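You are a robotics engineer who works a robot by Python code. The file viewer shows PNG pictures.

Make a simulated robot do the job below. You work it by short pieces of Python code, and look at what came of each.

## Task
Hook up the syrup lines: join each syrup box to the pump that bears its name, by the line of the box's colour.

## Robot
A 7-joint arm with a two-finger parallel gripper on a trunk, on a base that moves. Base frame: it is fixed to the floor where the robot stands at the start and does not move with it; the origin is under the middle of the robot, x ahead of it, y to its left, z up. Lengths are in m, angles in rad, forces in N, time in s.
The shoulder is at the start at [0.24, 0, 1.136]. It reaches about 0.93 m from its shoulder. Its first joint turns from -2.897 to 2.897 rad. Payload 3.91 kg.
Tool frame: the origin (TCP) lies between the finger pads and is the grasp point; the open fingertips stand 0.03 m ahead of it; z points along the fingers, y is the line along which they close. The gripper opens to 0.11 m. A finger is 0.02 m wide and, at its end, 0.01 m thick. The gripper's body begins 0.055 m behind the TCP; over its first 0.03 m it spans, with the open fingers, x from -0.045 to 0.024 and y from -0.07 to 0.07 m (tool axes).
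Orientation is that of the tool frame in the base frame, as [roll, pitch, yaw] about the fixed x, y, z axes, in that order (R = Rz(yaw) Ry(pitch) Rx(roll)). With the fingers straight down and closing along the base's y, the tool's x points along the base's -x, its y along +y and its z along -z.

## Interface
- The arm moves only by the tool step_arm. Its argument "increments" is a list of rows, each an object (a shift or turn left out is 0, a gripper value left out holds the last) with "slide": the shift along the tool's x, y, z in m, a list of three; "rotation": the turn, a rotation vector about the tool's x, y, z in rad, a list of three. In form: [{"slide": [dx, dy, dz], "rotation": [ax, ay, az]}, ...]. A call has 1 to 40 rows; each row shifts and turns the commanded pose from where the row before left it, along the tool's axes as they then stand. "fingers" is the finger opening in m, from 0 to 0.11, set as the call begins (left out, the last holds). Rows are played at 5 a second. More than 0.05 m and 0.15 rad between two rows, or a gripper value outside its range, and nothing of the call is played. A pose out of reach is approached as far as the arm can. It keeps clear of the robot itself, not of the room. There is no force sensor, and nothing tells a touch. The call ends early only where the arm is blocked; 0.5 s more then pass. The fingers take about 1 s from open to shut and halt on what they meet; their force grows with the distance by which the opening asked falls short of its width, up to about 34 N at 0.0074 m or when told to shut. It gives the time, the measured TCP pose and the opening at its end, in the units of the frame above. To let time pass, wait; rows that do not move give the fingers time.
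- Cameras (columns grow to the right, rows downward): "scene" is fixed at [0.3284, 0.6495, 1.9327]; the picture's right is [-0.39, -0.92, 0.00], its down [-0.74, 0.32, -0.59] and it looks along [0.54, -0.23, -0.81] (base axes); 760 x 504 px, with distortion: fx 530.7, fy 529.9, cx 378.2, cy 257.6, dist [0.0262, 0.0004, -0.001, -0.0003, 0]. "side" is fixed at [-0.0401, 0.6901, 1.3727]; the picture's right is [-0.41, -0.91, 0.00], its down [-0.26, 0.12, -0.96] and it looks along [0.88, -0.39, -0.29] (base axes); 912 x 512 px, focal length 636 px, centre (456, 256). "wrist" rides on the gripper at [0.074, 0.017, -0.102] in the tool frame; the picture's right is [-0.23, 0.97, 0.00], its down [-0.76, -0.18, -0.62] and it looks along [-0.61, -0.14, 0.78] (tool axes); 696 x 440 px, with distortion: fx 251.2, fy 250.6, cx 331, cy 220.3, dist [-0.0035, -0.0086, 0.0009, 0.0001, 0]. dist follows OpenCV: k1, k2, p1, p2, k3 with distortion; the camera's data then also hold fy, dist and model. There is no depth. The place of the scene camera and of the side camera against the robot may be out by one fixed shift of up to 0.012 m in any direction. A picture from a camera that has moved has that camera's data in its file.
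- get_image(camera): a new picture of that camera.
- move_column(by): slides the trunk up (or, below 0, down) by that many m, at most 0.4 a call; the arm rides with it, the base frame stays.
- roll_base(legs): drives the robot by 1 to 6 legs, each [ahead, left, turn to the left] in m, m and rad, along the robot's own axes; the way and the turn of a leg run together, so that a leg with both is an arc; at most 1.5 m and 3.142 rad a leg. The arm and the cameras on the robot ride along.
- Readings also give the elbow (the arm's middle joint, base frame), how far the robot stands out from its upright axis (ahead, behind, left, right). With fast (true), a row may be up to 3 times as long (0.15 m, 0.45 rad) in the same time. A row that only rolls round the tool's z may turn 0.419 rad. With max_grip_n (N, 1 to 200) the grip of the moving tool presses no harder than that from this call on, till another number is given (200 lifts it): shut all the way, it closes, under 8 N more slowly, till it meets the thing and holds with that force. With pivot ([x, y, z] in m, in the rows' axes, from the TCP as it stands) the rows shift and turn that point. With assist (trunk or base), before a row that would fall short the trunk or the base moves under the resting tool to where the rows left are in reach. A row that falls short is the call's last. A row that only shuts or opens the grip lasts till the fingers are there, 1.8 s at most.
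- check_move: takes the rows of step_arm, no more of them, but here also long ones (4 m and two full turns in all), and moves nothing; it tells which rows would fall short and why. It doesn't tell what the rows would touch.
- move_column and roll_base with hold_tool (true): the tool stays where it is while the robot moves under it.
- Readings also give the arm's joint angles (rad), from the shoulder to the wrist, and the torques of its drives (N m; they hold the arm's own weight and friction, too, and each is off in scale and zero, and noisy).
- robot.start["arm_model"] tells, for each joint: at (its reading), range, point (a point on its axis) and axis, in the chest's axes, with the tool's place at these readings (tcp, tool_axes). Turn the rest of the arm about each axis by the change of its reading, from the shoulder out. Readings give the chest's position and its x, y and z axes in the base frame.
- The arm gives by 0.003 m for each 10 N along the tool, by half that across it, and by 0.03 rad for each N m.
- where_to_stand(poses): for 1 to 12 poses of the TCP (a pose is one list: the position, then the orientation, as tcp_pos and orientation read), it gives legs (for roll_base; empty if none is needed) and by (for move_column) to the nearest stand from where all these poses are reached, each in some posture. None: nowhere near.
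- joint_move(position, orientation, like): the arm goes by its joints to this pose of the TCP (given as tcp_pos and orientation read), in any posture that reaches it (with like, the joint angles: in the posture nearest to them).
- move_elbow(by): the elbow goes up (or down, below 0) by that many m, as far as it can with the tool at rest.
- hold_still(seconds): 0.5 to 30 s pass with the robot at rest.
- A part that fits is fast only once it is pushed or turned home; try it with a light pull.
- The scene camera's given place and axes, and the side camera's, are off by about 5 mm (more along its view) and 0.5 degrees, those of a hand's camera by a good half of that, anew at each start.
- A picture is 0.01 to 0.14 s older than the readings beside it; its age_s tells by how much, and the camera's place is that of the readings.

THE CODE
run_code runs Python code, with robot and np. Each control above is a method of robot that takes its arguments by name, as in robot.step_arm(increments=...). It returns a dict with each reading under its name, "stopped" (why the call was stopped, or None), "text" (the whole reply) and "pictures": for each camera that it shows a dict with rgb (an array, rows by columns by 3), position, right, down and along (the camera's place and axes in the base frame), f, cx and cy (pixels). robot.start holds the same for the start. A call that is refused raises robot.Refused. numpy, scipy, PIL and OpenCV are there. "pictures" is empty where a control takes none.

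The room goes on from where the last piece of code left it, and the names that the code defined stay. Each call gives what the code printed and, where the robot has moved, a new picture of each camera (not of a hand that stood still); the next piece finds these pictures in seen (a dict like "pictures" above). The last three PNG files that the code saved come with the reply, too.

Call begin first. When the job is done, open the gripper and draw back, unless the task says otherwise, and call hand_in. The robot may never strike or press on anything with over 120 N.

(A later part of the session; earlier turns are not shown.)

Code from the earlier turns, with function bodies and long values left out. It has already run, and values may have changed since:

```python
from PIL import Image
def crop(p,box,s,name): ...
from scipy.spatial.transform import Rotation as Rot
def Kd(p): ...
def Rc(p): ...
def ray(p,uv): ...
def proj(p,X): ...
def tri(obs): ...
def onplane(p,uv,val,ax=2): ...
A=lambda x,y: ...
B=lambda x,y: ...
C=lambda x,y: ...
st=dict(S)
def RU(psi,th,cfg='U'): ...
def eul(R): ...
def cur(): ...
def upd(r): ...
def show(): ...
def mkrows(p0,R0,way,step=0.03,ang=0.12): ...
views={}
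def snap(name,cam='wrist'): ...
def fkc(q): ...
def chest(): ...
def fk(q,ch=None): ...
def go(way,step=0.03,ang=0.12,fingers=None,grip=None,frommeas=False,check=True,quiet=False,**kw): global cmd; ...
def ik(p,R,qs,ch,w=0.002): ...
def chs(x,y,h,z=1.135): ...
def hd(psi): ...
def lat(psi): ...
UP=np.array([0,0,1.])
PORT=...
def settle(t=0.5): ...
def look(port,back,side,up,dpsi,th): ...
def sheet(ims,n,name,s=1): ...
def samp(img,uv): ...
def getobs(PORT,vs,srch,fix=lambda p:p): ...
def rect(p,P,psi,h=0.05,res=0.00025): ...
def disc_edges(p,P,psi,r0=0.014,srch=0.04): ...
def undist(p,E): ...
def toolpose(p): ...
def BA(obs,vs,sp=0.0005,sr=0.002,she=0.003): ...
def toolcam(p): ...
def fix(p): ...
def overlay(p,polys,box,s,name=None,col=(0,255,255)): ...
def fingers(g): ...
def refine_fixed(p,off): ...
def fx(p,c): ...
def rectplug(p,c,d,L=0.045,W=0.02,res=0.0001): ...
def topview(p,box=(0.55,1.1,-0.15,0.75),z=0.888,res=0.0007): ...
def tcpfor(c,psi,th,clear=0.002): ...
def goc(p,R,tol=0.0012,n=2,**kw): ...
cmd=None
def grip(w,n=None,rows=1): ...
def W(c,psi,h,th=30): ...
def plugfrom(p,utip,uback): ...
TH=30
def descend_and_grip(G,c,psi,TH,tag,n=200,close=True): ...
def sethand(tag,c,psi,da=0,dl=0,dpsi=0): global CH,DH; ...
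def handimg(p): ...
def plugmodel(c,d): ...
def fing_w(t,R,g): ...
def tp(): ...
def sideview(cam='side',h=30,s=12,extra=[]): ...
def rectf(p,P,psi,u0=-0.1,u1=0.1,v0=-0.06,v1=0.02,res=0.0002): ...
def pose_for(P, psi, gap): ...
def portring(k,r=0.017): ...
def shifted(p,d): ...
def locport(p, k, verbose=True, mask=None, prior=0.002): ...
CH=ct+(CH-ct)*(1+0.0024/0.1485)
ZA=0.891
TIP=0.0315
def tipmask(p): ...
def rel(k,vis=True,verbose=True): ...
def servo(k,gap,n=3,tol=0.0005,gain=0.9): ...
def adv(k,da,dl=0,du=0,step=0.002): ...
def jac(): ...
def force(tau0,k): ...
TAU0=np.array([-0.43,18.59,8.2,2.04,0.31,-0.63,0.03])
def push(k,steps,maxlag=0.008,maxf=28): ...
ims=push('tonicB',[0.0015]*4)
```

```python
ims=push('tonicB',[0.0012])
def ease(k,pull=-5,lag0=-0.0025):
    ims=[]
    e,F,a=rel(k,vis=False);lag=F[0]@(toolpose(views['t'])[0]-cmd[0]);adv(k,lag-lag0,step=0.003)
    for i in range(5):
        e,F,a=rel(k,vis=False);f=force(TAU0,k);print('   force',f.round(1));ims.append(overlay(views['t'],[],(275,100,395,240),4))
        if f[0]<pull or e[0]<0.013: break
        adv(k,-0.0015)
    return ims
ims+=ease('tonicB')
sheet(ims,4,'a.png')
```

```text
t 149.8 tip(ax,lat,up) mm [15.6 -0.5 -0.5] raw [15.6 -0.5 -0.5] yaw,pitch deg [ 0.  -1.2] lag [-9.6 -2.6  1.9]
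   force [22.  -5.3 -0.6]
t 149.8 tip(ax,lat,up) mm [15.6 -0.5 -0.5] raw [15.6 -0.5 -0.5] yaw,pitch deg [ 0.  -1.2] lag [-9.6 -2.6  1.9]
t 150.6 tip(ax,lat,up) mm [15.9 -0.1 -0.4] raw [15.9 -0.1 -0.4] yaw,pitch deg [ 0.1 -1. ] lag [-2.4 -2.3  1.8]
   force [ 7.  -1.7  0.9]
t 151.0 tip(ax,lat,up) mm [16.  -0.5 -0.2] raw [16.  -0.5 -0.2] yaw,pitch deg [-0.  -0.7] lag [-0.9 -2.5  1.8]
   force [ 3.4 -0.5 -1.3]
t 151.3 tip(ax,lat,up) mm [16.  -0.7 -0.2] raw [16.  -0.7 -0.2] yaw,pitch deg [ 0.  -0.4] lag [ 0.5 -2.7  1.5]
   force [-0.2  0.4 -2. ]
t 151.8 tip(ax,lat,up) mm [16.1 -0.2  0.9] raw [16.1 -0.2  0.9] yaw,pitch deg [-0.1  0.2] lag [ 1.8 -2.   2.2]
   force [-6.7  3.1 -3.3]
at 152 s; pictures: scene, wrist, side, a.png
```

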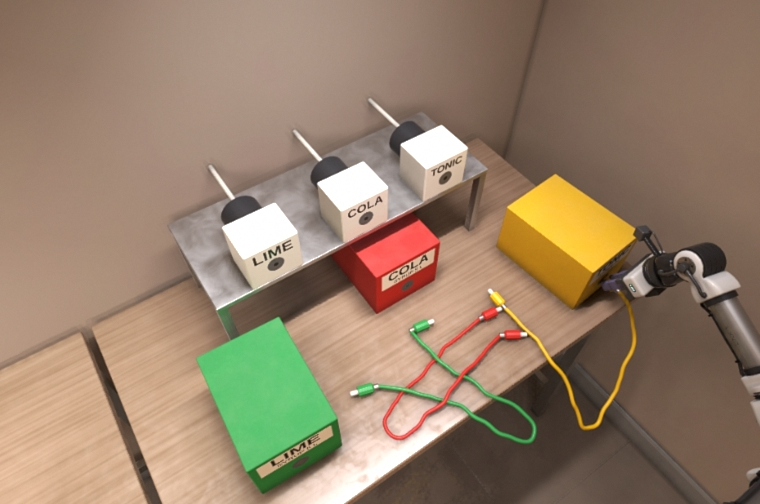

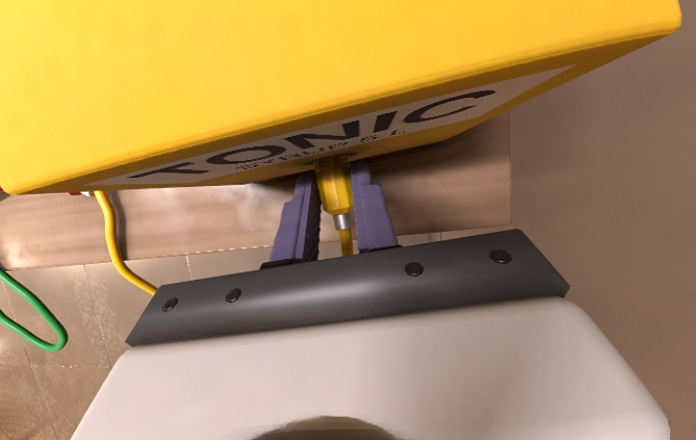

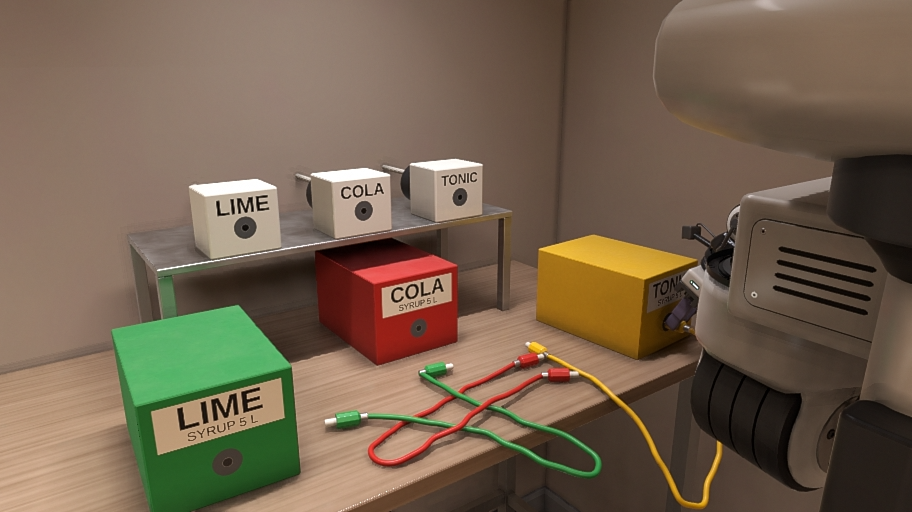

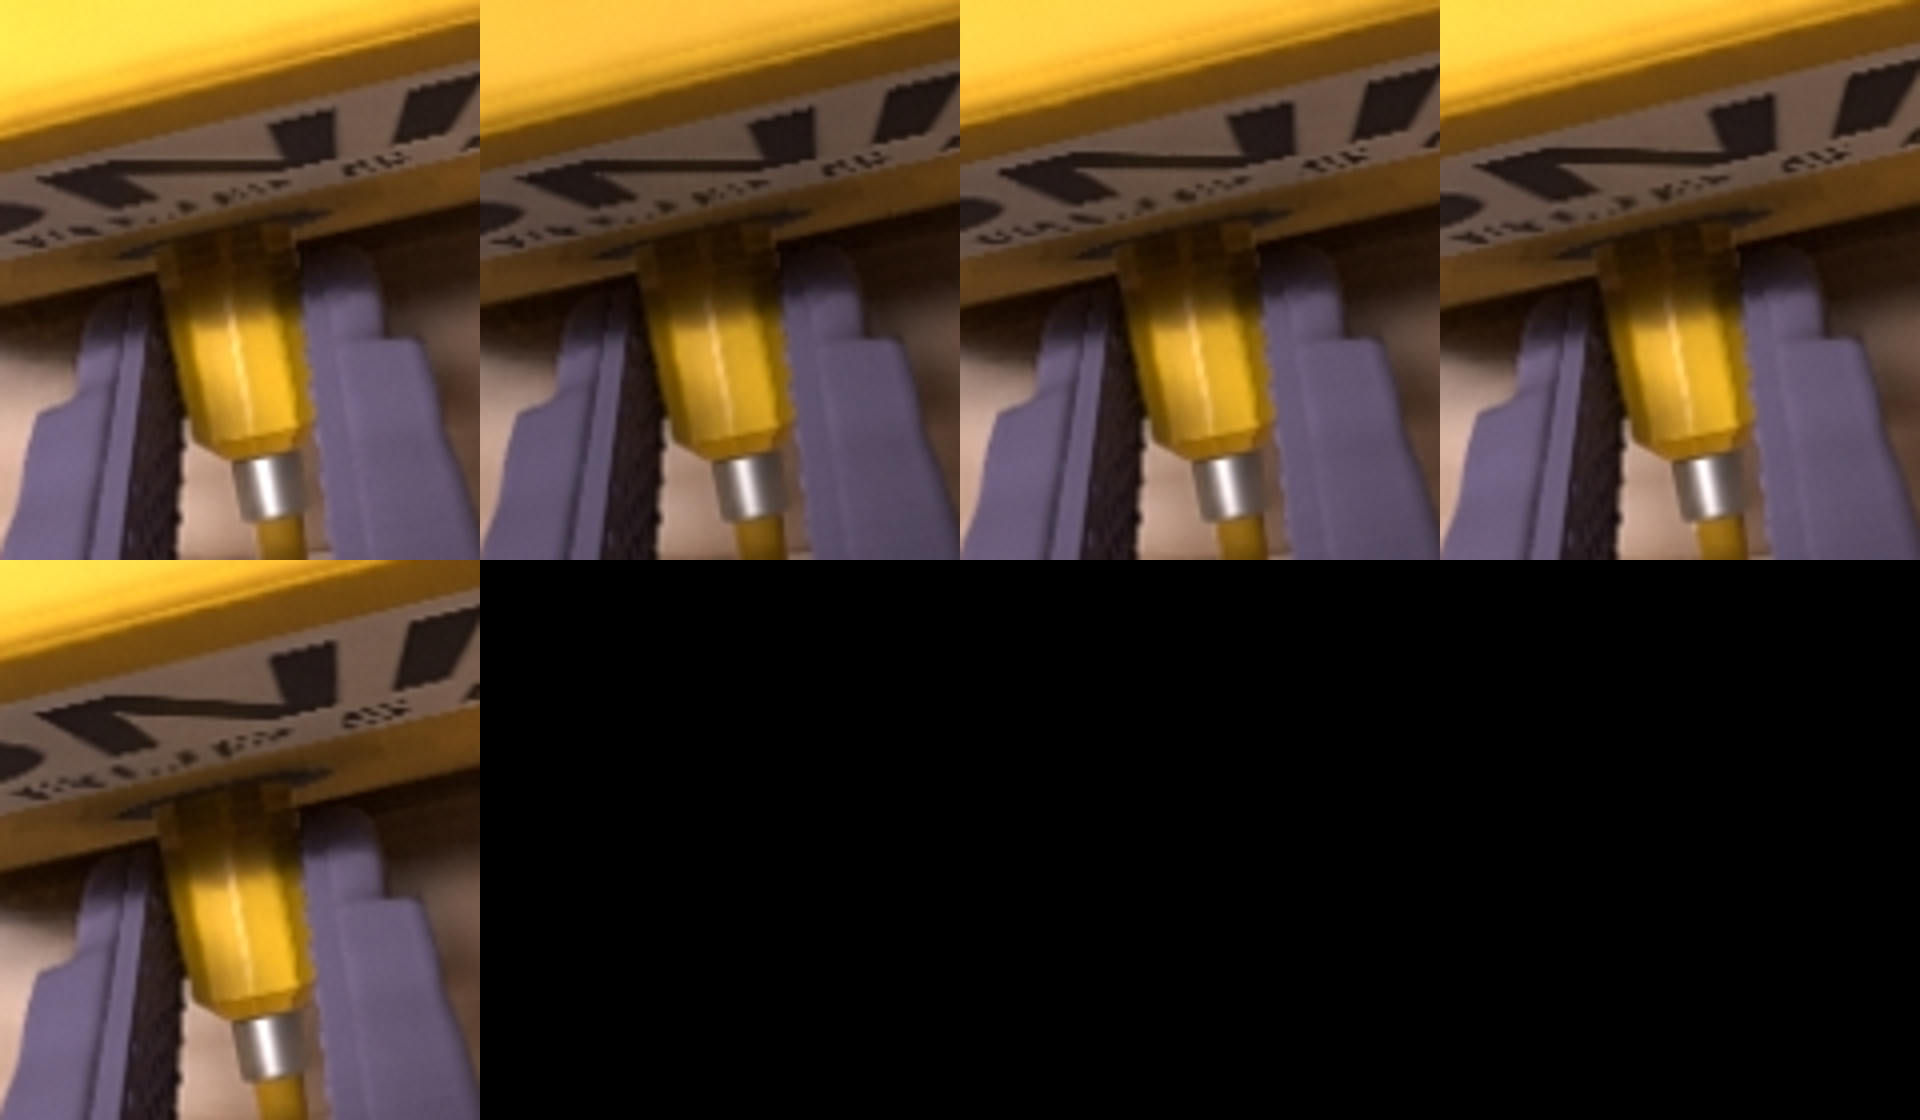

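```python
def release(k):
    adv(k,0.002);grip(0.045,rows=3);P,ps=PORT[k]
    go([(cmd[0]-0.025*hd(ps)+0.05*UP,cmd[1])],step=0.012)
release('tonicB');p=snap('tonicB_done');crop(p,(230,40,450,240),4,'b.png')
go([([0.68,-0.08,1.10],RU(16,TH)),([0.72,0.10,1.10],RU(16,TH)),([0.78,0.11,1.03],RU(16,TH))]);show()
p=fix(snap('ov'));Image.fromarray(topview(p,(0.68,0.92,0.0,0.35),z=ZA,res=0.0003)).save('a.png')
```

```text
gap 0.0441 [0.7404, -0.0962, 0.9552]
at [ 0.7151 -0.104   1.006 ] err mm [-1.5 -3.4  1.5] rot err [-0.001  0.001 -0.   ] gap 0.0441
at [0.7796 0.1073 1.031 ] err mm [-0.4 -2.7  1. ] rot err [ 0.002  0.002 -0.003] gap 0.0441
t 158.4 p [0.7796 0.1073 1.031 ] z [ 0.4792  0.1379 -0.8668] x [0.8343 0.2354 0.4986] gap 0.0441 q [1.564, 1.497, -1.285, 1.911, -1.679, 1.36, 0.264] elb [0.3695, -0.0667, 1.1025]
at 158 s; pictures: scene, wrist, side, b.png, a.png
```

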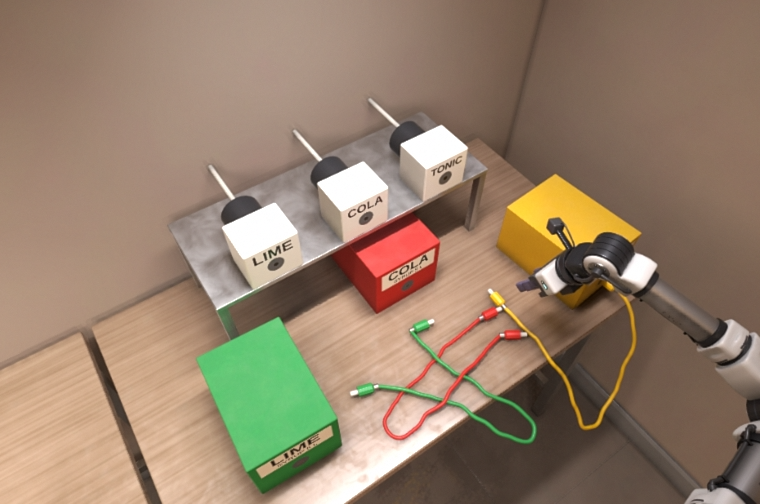

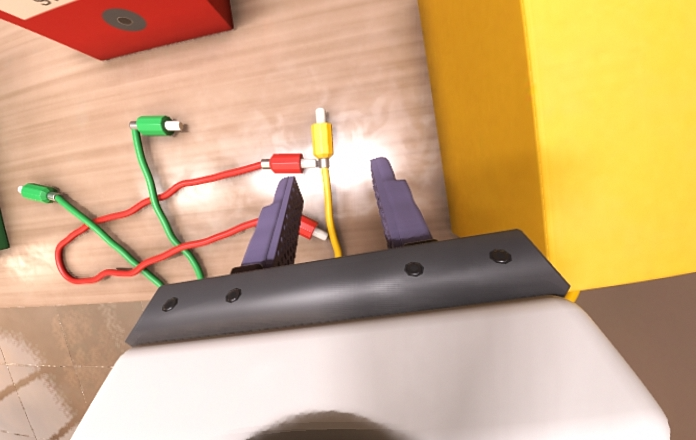

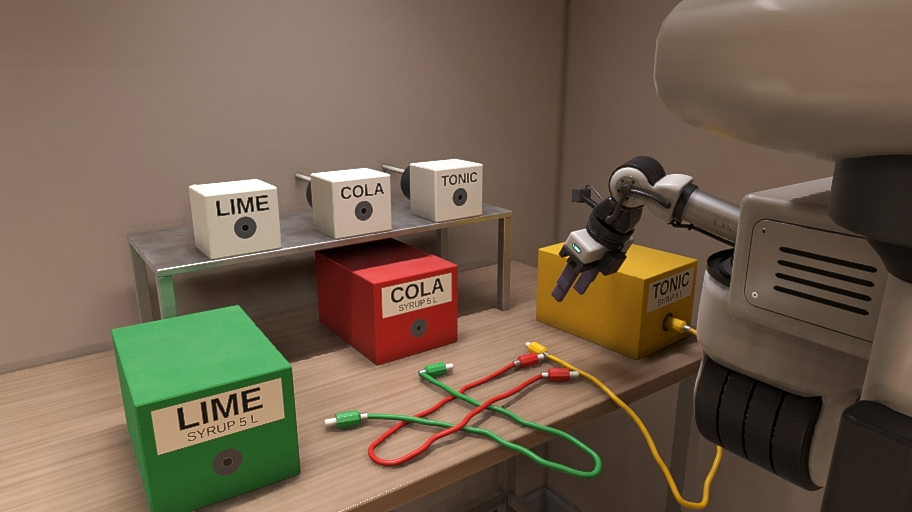

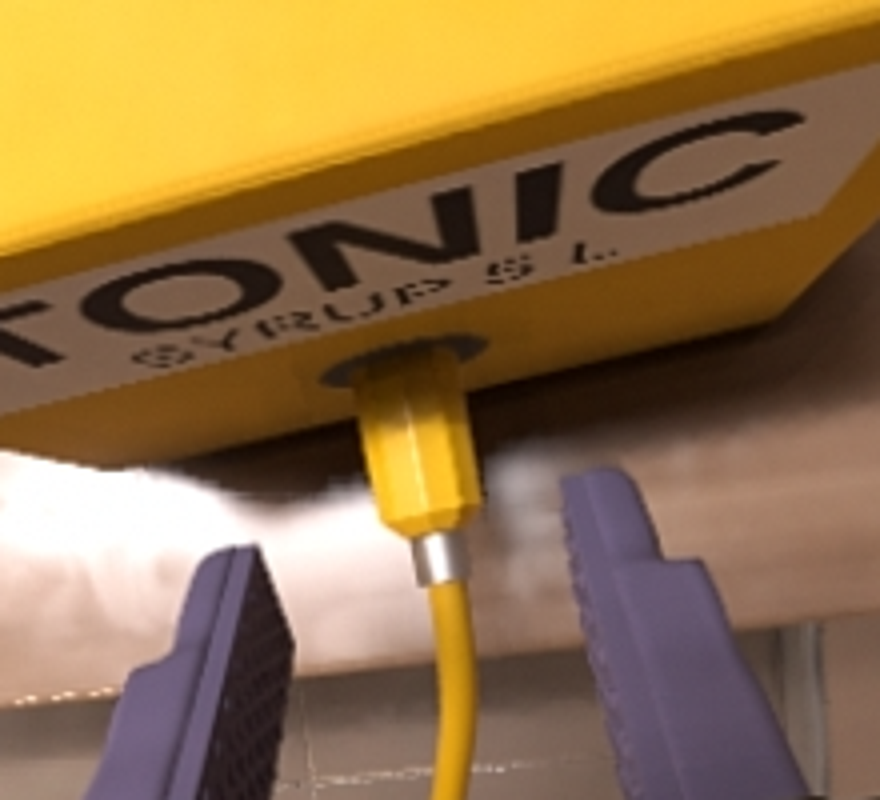

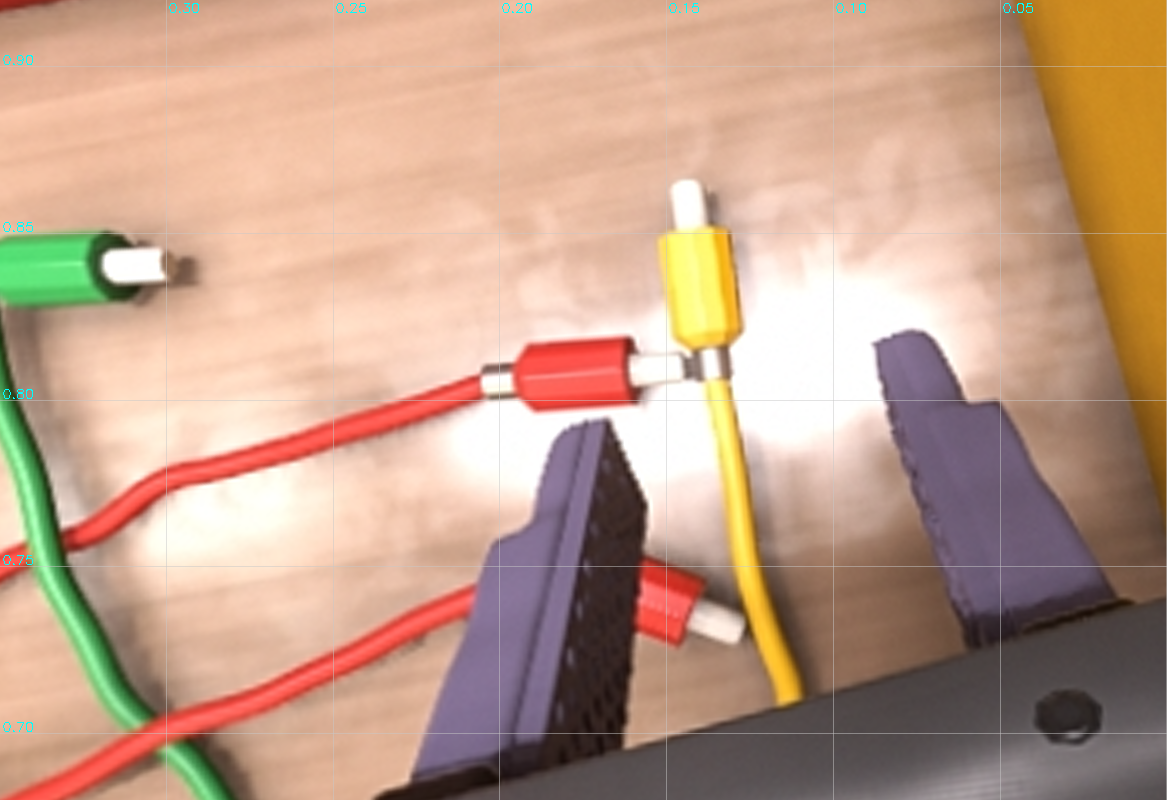

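```python
c=np.array([0.8345,0.1398,ZA]);psi=8.5
G=tcpfor(c,psi,TH)
go([(G+[0.004,0,0.04],RU(psi,TH))],fingers=0.036,step=0.02)
p=fix(snap('pre'));Image.fromarray(rectplug(p,c,hd(psi))).save('b.png')
```

```text
at [0.8244 0.1352 0.9576] err mm [-0.1 -2.5  4.1] rot err [-0.    -0.    -0.001] gap 0.0358
at 160 s; pictures: scene, wrist, side, b.png
```

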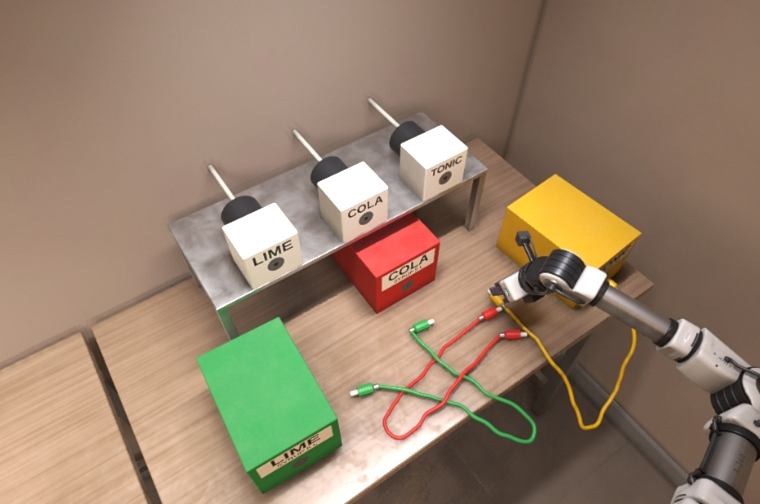

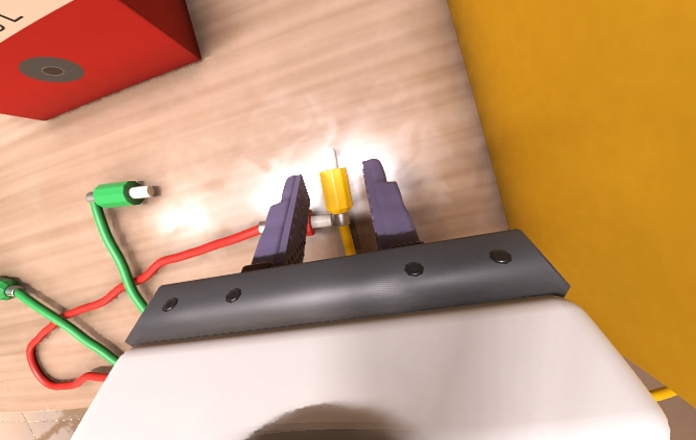

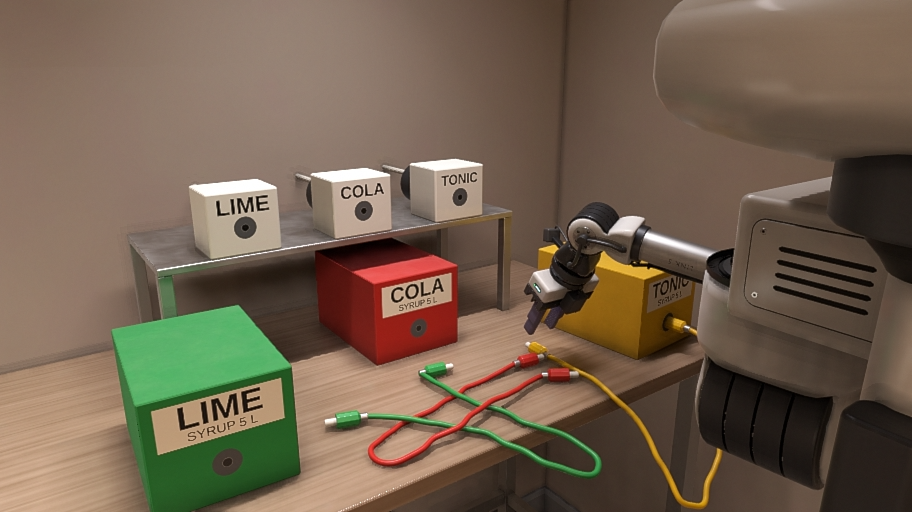

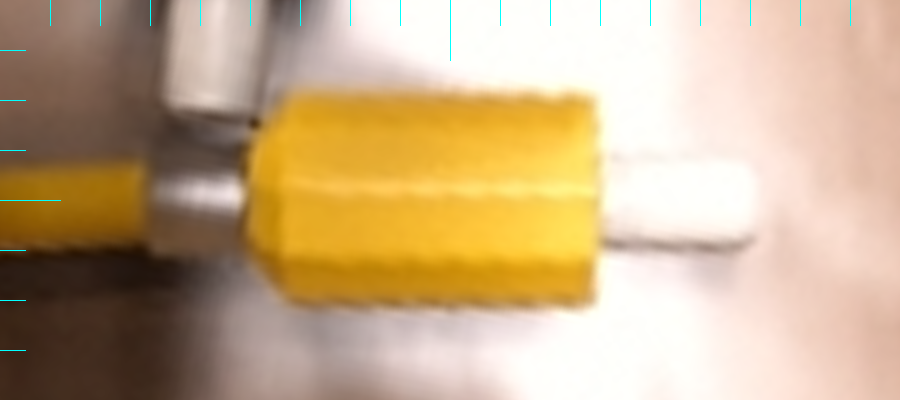

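```python
c=c-0.0008*hd(psi);G=tcpfor(c,psi,TH)
def descend(G,psi,TH,fwd=0.0):
    # uses the averaged hand pose (two readings) for one correction on the way down
    R=RU(psi,TH);off=cmd[0]-toolpose(snap('t'))[0]
    go((G+off+fwd*hd(psi)+0.012*UP,R),step=0.012,quiet=True);off=(off+cmd[0]-toolpose(snap('t'))[0])/2
    go([(G+off+fwd*hd(psi),R),(G+off,R)],step=0.004,quiet=True);e=toolpose(snap('t'))[0]-G;print('descend err mm',(e*1000).round(1))
    if np.abs(e).max()>0.0015:
        go((cmd[0]-0.7*e,R),quiet=True);e=toolpose(snap('t'))[0]-G;print('descend err mm',(e*1000).round(1))
def closeon(tag,c,psi):
    p=fix(snap(tag+'low'));i1=rectplug(p,c,hd(psi))
    grip(0.0,25,rows=5);grip(0.0,200,rows=2)
    p=fix(snap(tag+'grip'));i2=rectplug(p,c,hd(psi));sheet([i1,i2],2,'a.png')
descend(G,psi,TH,0.004);closeon('y1',c,psi)
```

```text
descend err mm [ 0.5  1.4 -2. ]
descend err mm [-0.4  0.2 -0.1]
gap 0.0208 [0.819, 0.1374, 0.9134]
gap 0.0204 [0.819, 0.1374, 0.9134]
at 166 s; pictures: scene, wrist, side, a.png
```

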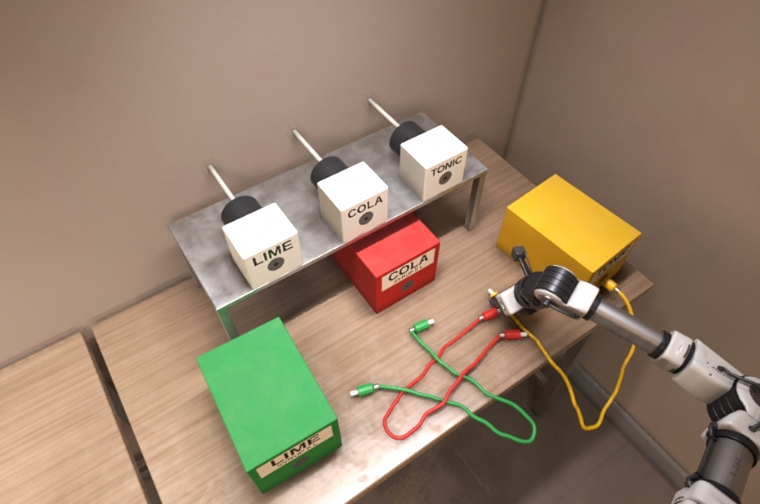

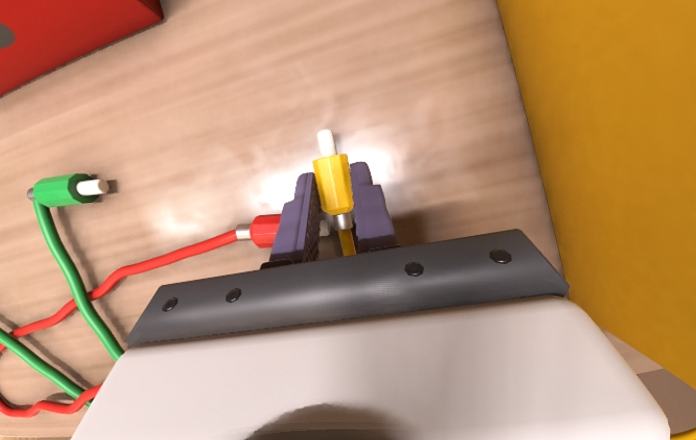

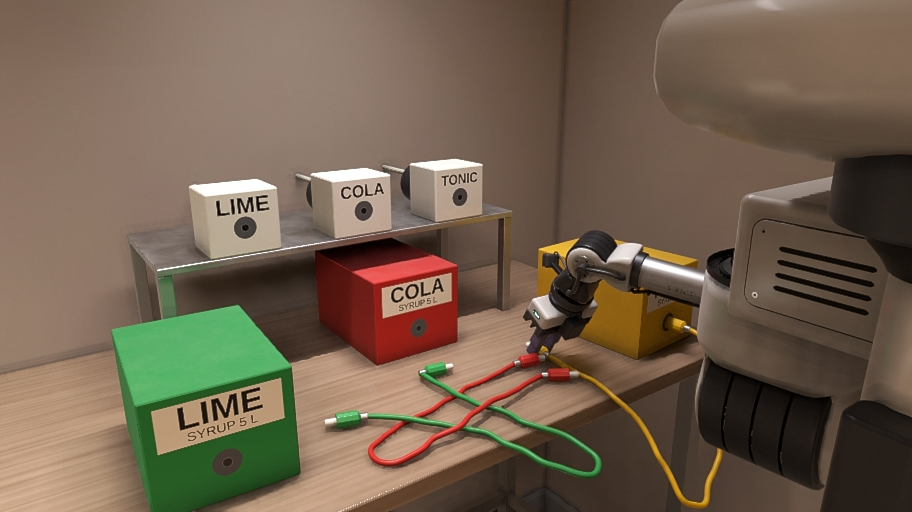

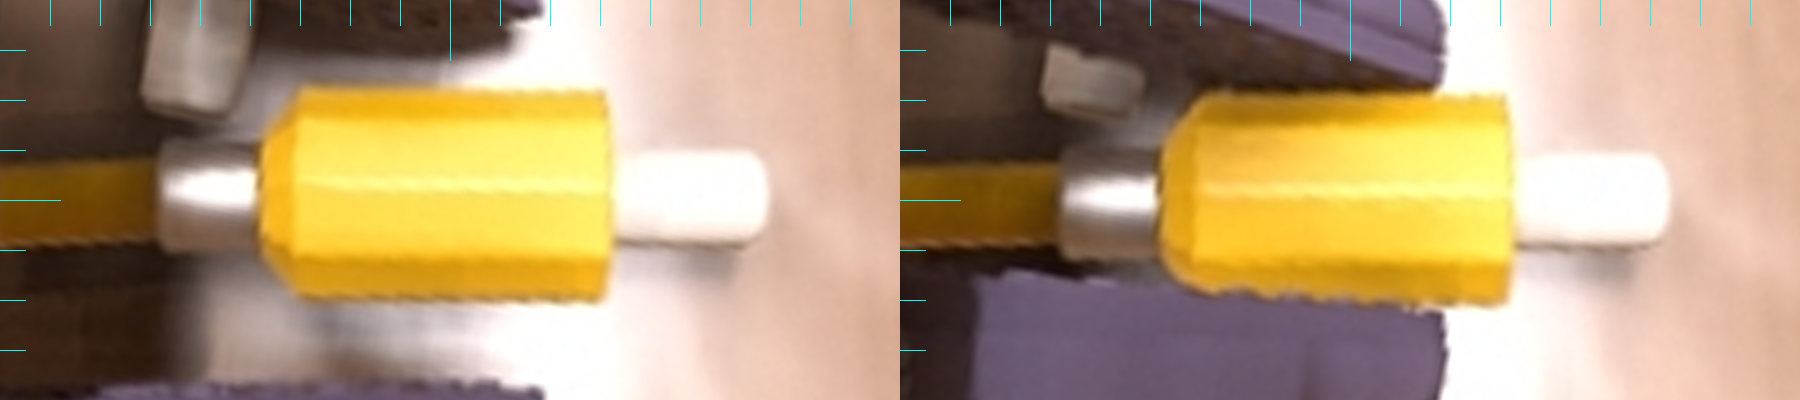

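```python
CH0,DH0=CH.copy(),DH.copy();REF=handimg(views['y2grip'])
sethand('y1grip',c,psi,0.0004,0.0001);print(CH0,DH0)
go([(G+[0.004,0,0.03],RU(psi,TH)),([0.85,0.17,1.05],RU(20,TH)),([0.90,0.16,1.16],RU(40,TH))],step=0.015);settle(0.5)
p=snap('t');sheet([REF,handimg(p),rectplug(toolcam(p),CH0,DH0)],1,'a.png')
sheet(sideview(s=11),2,'b.png')
```

```text
CH [0.0015 0.0002 0.027 ] DH [ 0.8663 -0.0008  0.4995]
[-0.0008  0.0004  0.0302] [ 0.8649 -0.0042  0.5019]
at [0.9007 0.158  1.1623] err mm [ 0.7 -2.   2.3] rot err [-0.001  0.006 -0.004] gap 0.0204
at 171 s; pictures: scene, wrist, side, a.png, b.png
```

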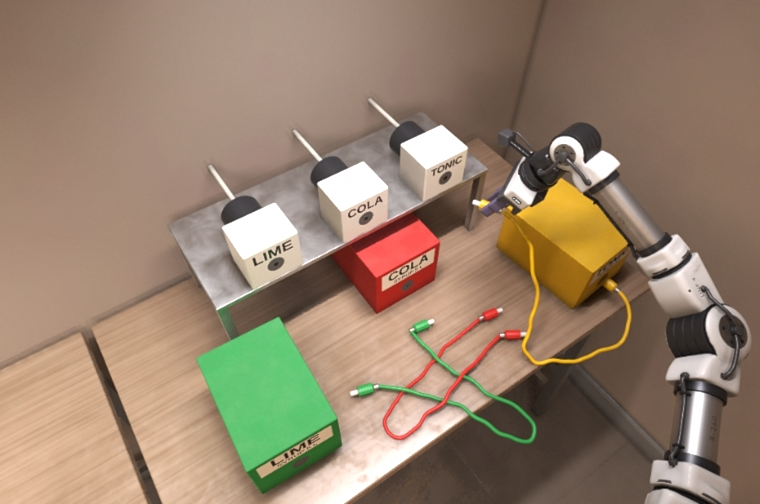

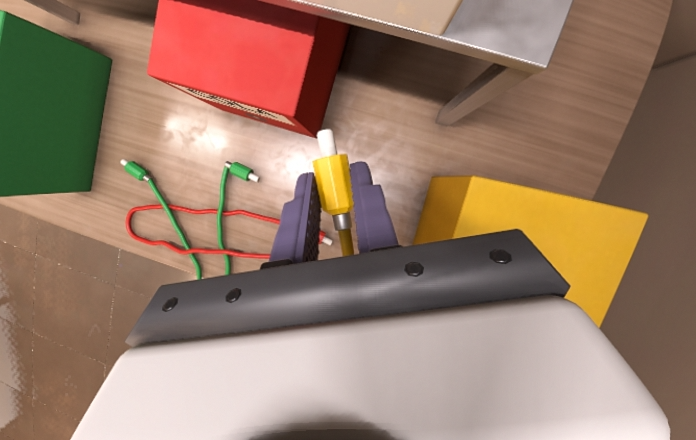

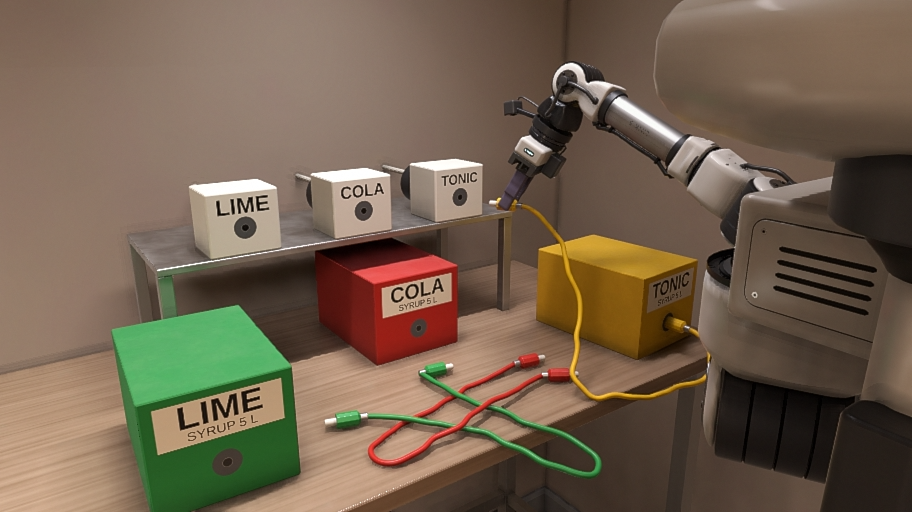

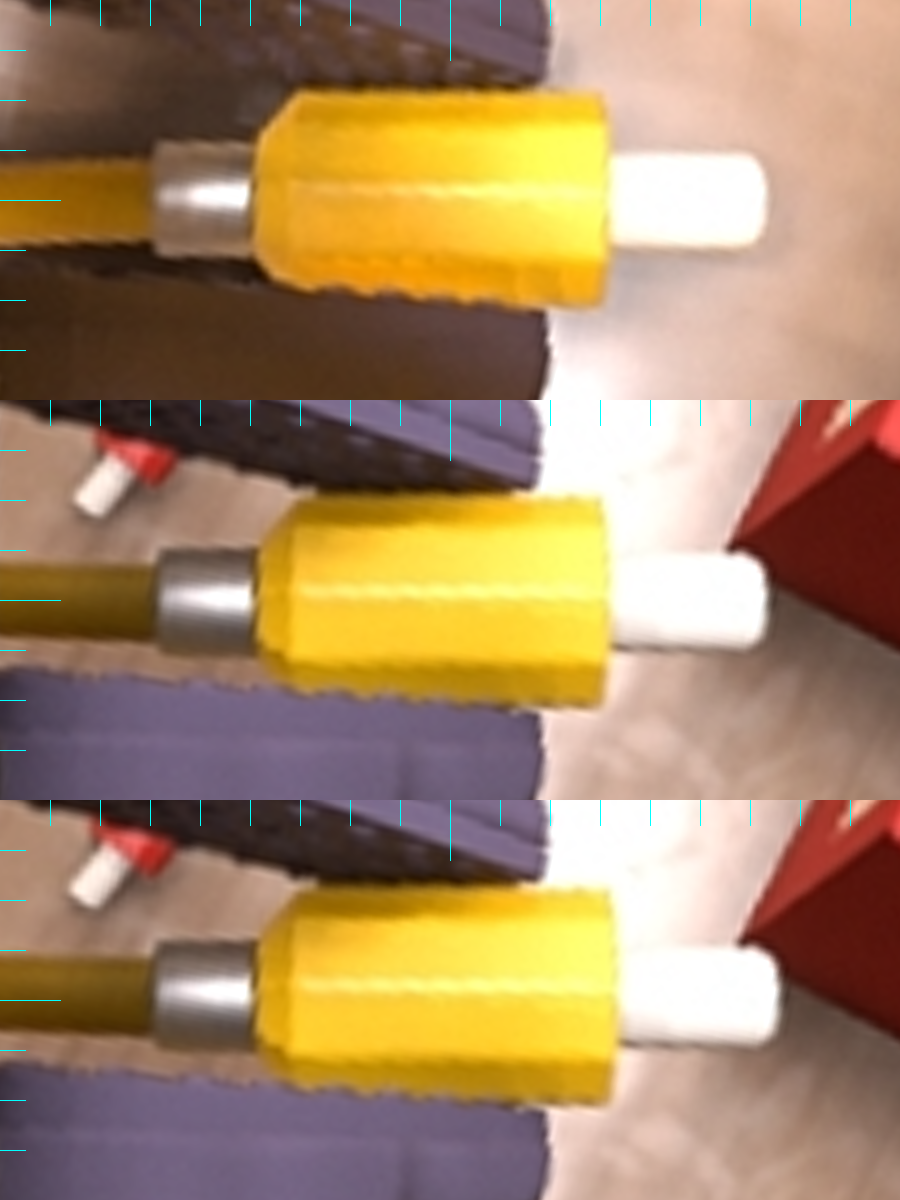

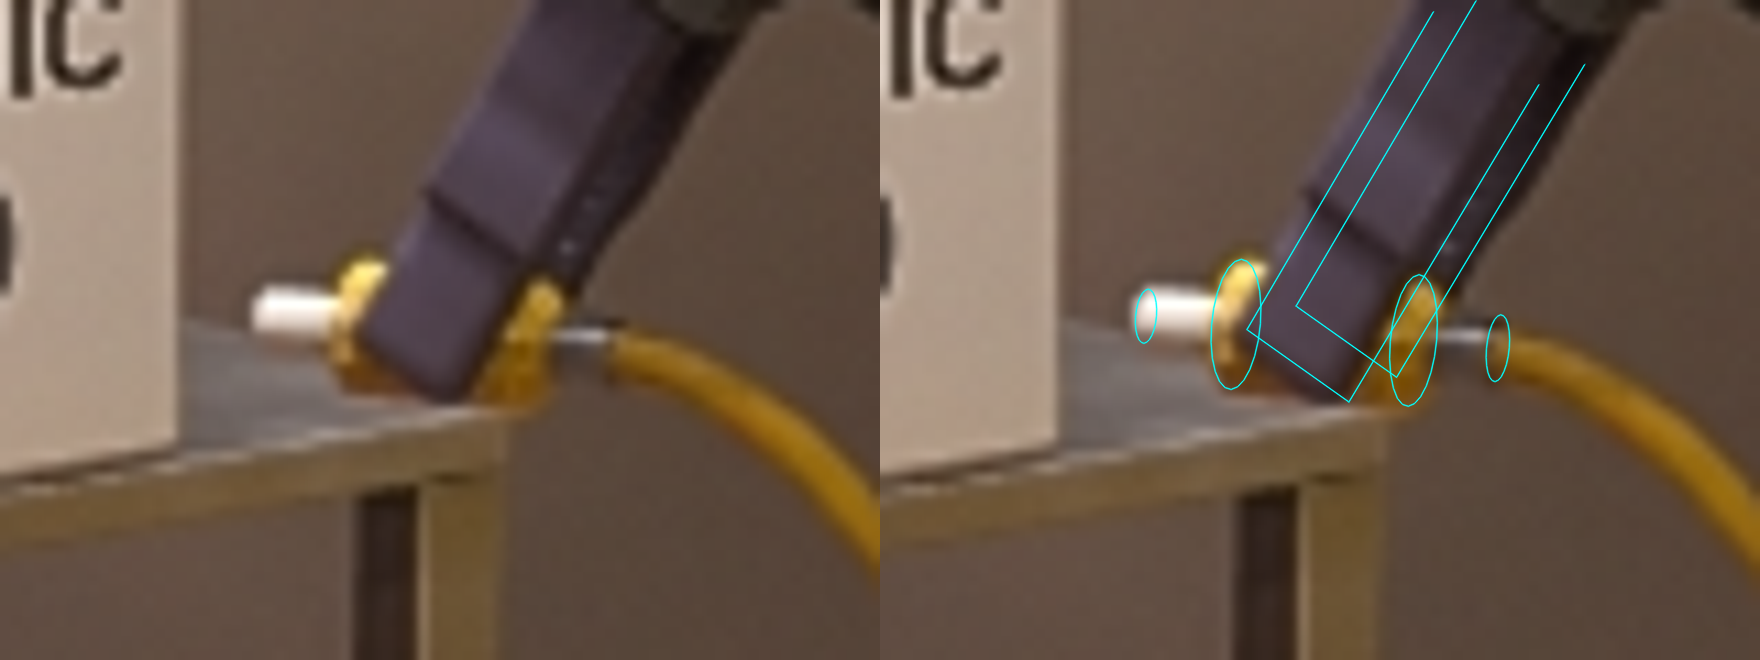

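```python
def rel(k,vis=True,verbose=True):
    p0=snap('t');p=fix(p0);t,R=toolpose(p0);P,ps=PORT[k];F=np.array([hd(ps),lat(ps),UP])
    tip=t+R@(CH+TIP*DH);raw=F@(tip-P);e=raw.copy();a=F@(R@DH)
    if vis:
        d=F@locport(p,k,False,tipmask(p),prior=0.0006);d[2]*=0.3;e=raw+np.clip(d,-0.0015,0.0015)
    if verbose: print('t',st['time'],'tip(ax,lat,up) mm',(e*1000).round(1),'raw',(raw*1000).round(1),'yaw,pitch deg',np.degrees(a[1:]).round(1),'lag',(F@(t-cmd[0])*1000).round(1))
    return e,F,a
def approach(k):
    P,ps=PORT[k];t,R=pose_for(P,ps,0.03);go((t,R),step=0.015);show()
    servo(k,0.012,n=2);servo(k,0.003,n=3)
    global TAU0;TAU0=np.array(st['joint torques'])
    overlay(views['t'],[],(270,80,400,240),6,'a.png')
    sheet(sideview(s=11,extra=[portring(k)])+sideview('scene',s=11,extra=[portring(k)]),2,'b.png',0.8)
approach('tonicP')
```

```text
at [0.9492 0.1876 1.1598] err mm [ 2.  -3.   1.8] rot err [-0.001 -0.004 -0.006] gap 0.0204
t 172.2 p [0.9492 0.1876 1.1598] z [ 0.4942  0.0934 -0.8643] x [0.8488 0.1632 0.5029] gap 0.0204 q [0.991, 1.792, -1.272, 1.192, -1.602, 1.417, 0.251] elb [0.5305, 0.054, 1.2104]
t 172.2 tip(ax,lat,up) mm [-28.7  -1.7   2.4] raw [-28.4  -2.8   2. ] yaw,pitch deg [-0.3  0.2] lag [ 1.5 -2.5  1.8]
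t 173.4 tip(ax,lat,up) mm [-13.5  -1.1  -1.7] raw [-13.7  -1.4  -2.3] yaw,pitch deg [-0.2  0.2] lag [ 0.5 -2.8 -0.3]
t 173.9 tip(ax,lat,up) mm [-12.2  -0.7   1. ] raw [-12.5  -1.2   0.8] yaw,pitch deg [-0.2  0.1] lag [ 0.4 -3.6  1.3]
t 173.9 tip(ax,lat,up) mm [-12.2  -0.7   1. ] raw [-12.5  -1.2   0.8] yaw,pitch deg [-0.2  0.1] lag [ 0.4 -3.6  1.3]
t 174.7 tip(ax,lat,up) mm [-4.3 -0.3  1.1] raw [-4.6 -0.2  1.1] yaw,pitch deg [-0.2  0.2] lag [-0.  -3.2  2.4]
t 175.2 tip(ax,lat,up) mm [-3.2  0.1 -0. ] raw [-3.  -0.6 -0.4] yaw,pitch deg [-0.2  0.2] lag [ 0.5 -4.   1.9]
at 175 s; pictures: scene, wrist, side, a.png, b.png
```

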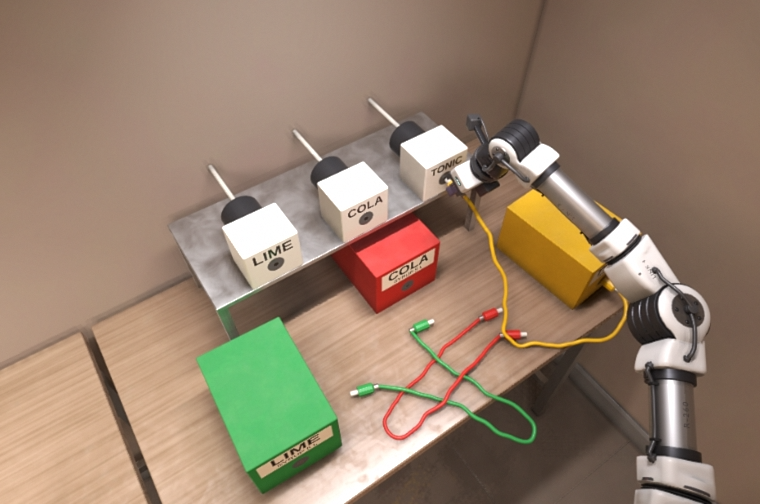

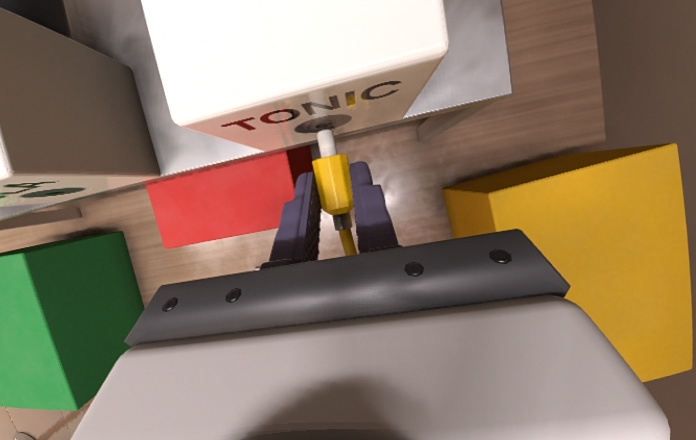

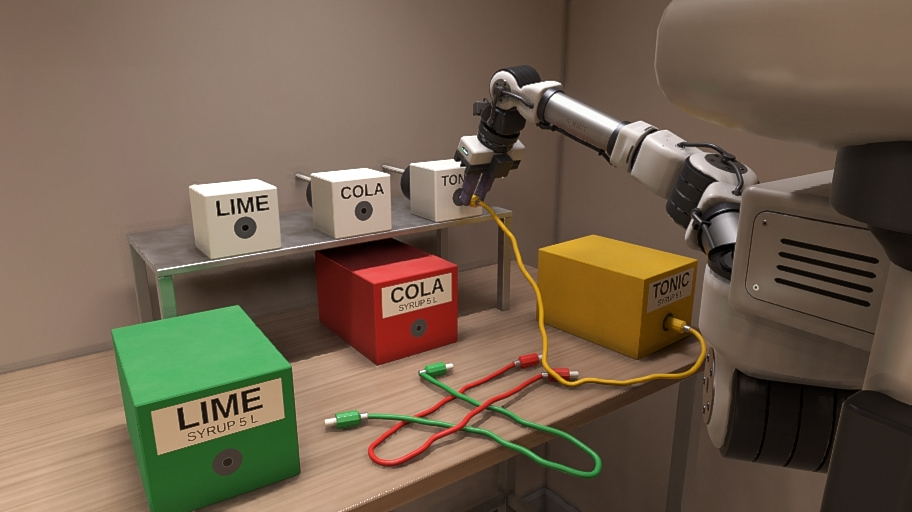

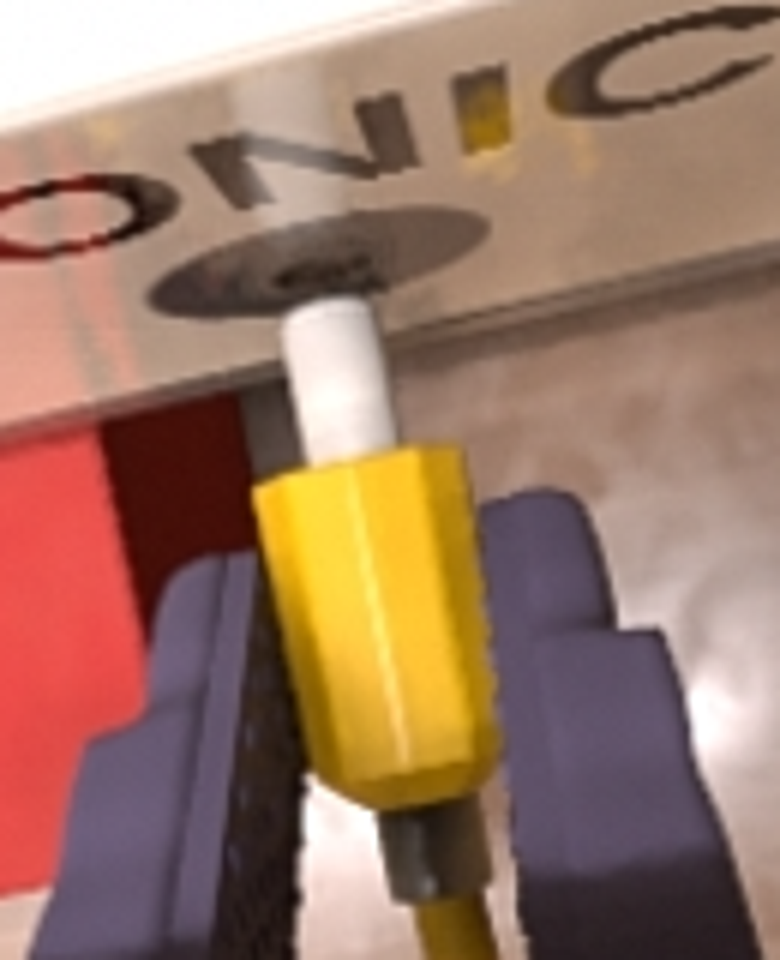

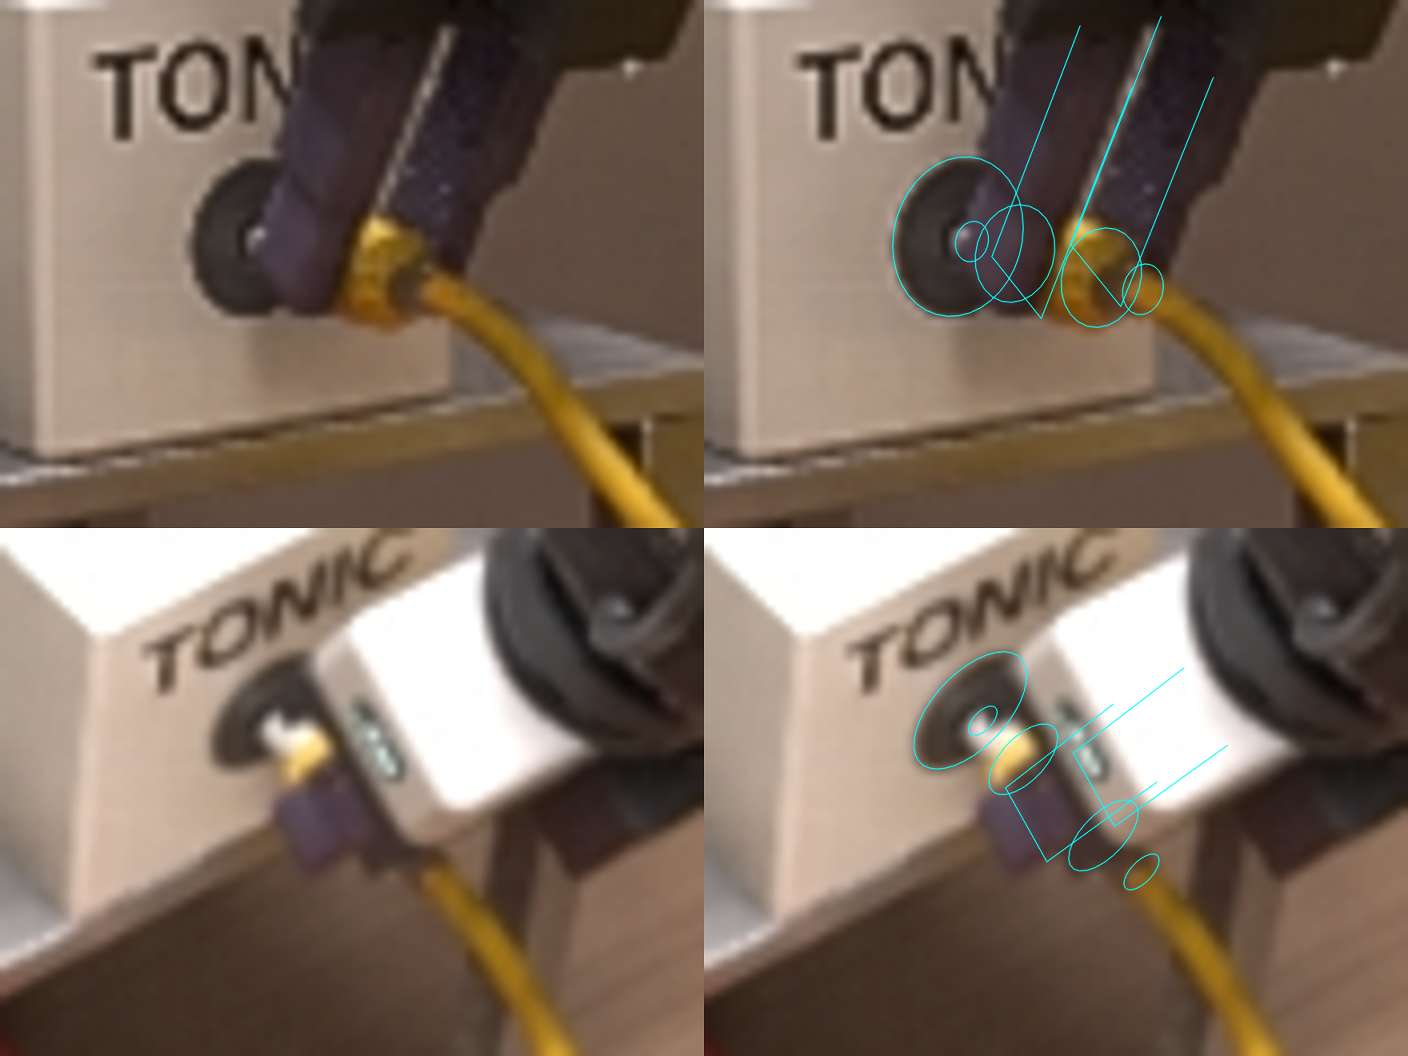

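```python
settle(0.6);rel('tonicP')
p=fix(views['t']);d=locport(p,'tonicP',True,tipmask(p),prior=0.0006);t,R=toolpose(views['t'])
P,ps=PORT['tonicP']
overlay(shifted(p,d),[portring('tonicP'),portring('tonicP',0.0055),np.array([P,P-0.07*hd(ps)])]+plugmodel(t+d+R@CH,R@DH),(270,80,400,240),6,'a.png')
sheet(sideview(s=11,extra=[portring('tonicP')])+sideview('scene',s=11,extra=[portring('tonicP')]),2,'b.png',0.8)
```

```text
t 175.8 tip(ax,lat,up) mm [-2.8 -0.  -0.1] raw [-3.1 -0.7 -0.3] yaw,pitch deg [-0.2  0.3] lag [ 0.4 -4.   2. ]
locport tonicP d mm [0.22 0.68 0.92] n 62 rms px 0.16
at 176 s; pictures: scene, wrist, side, a.png, b.png
```

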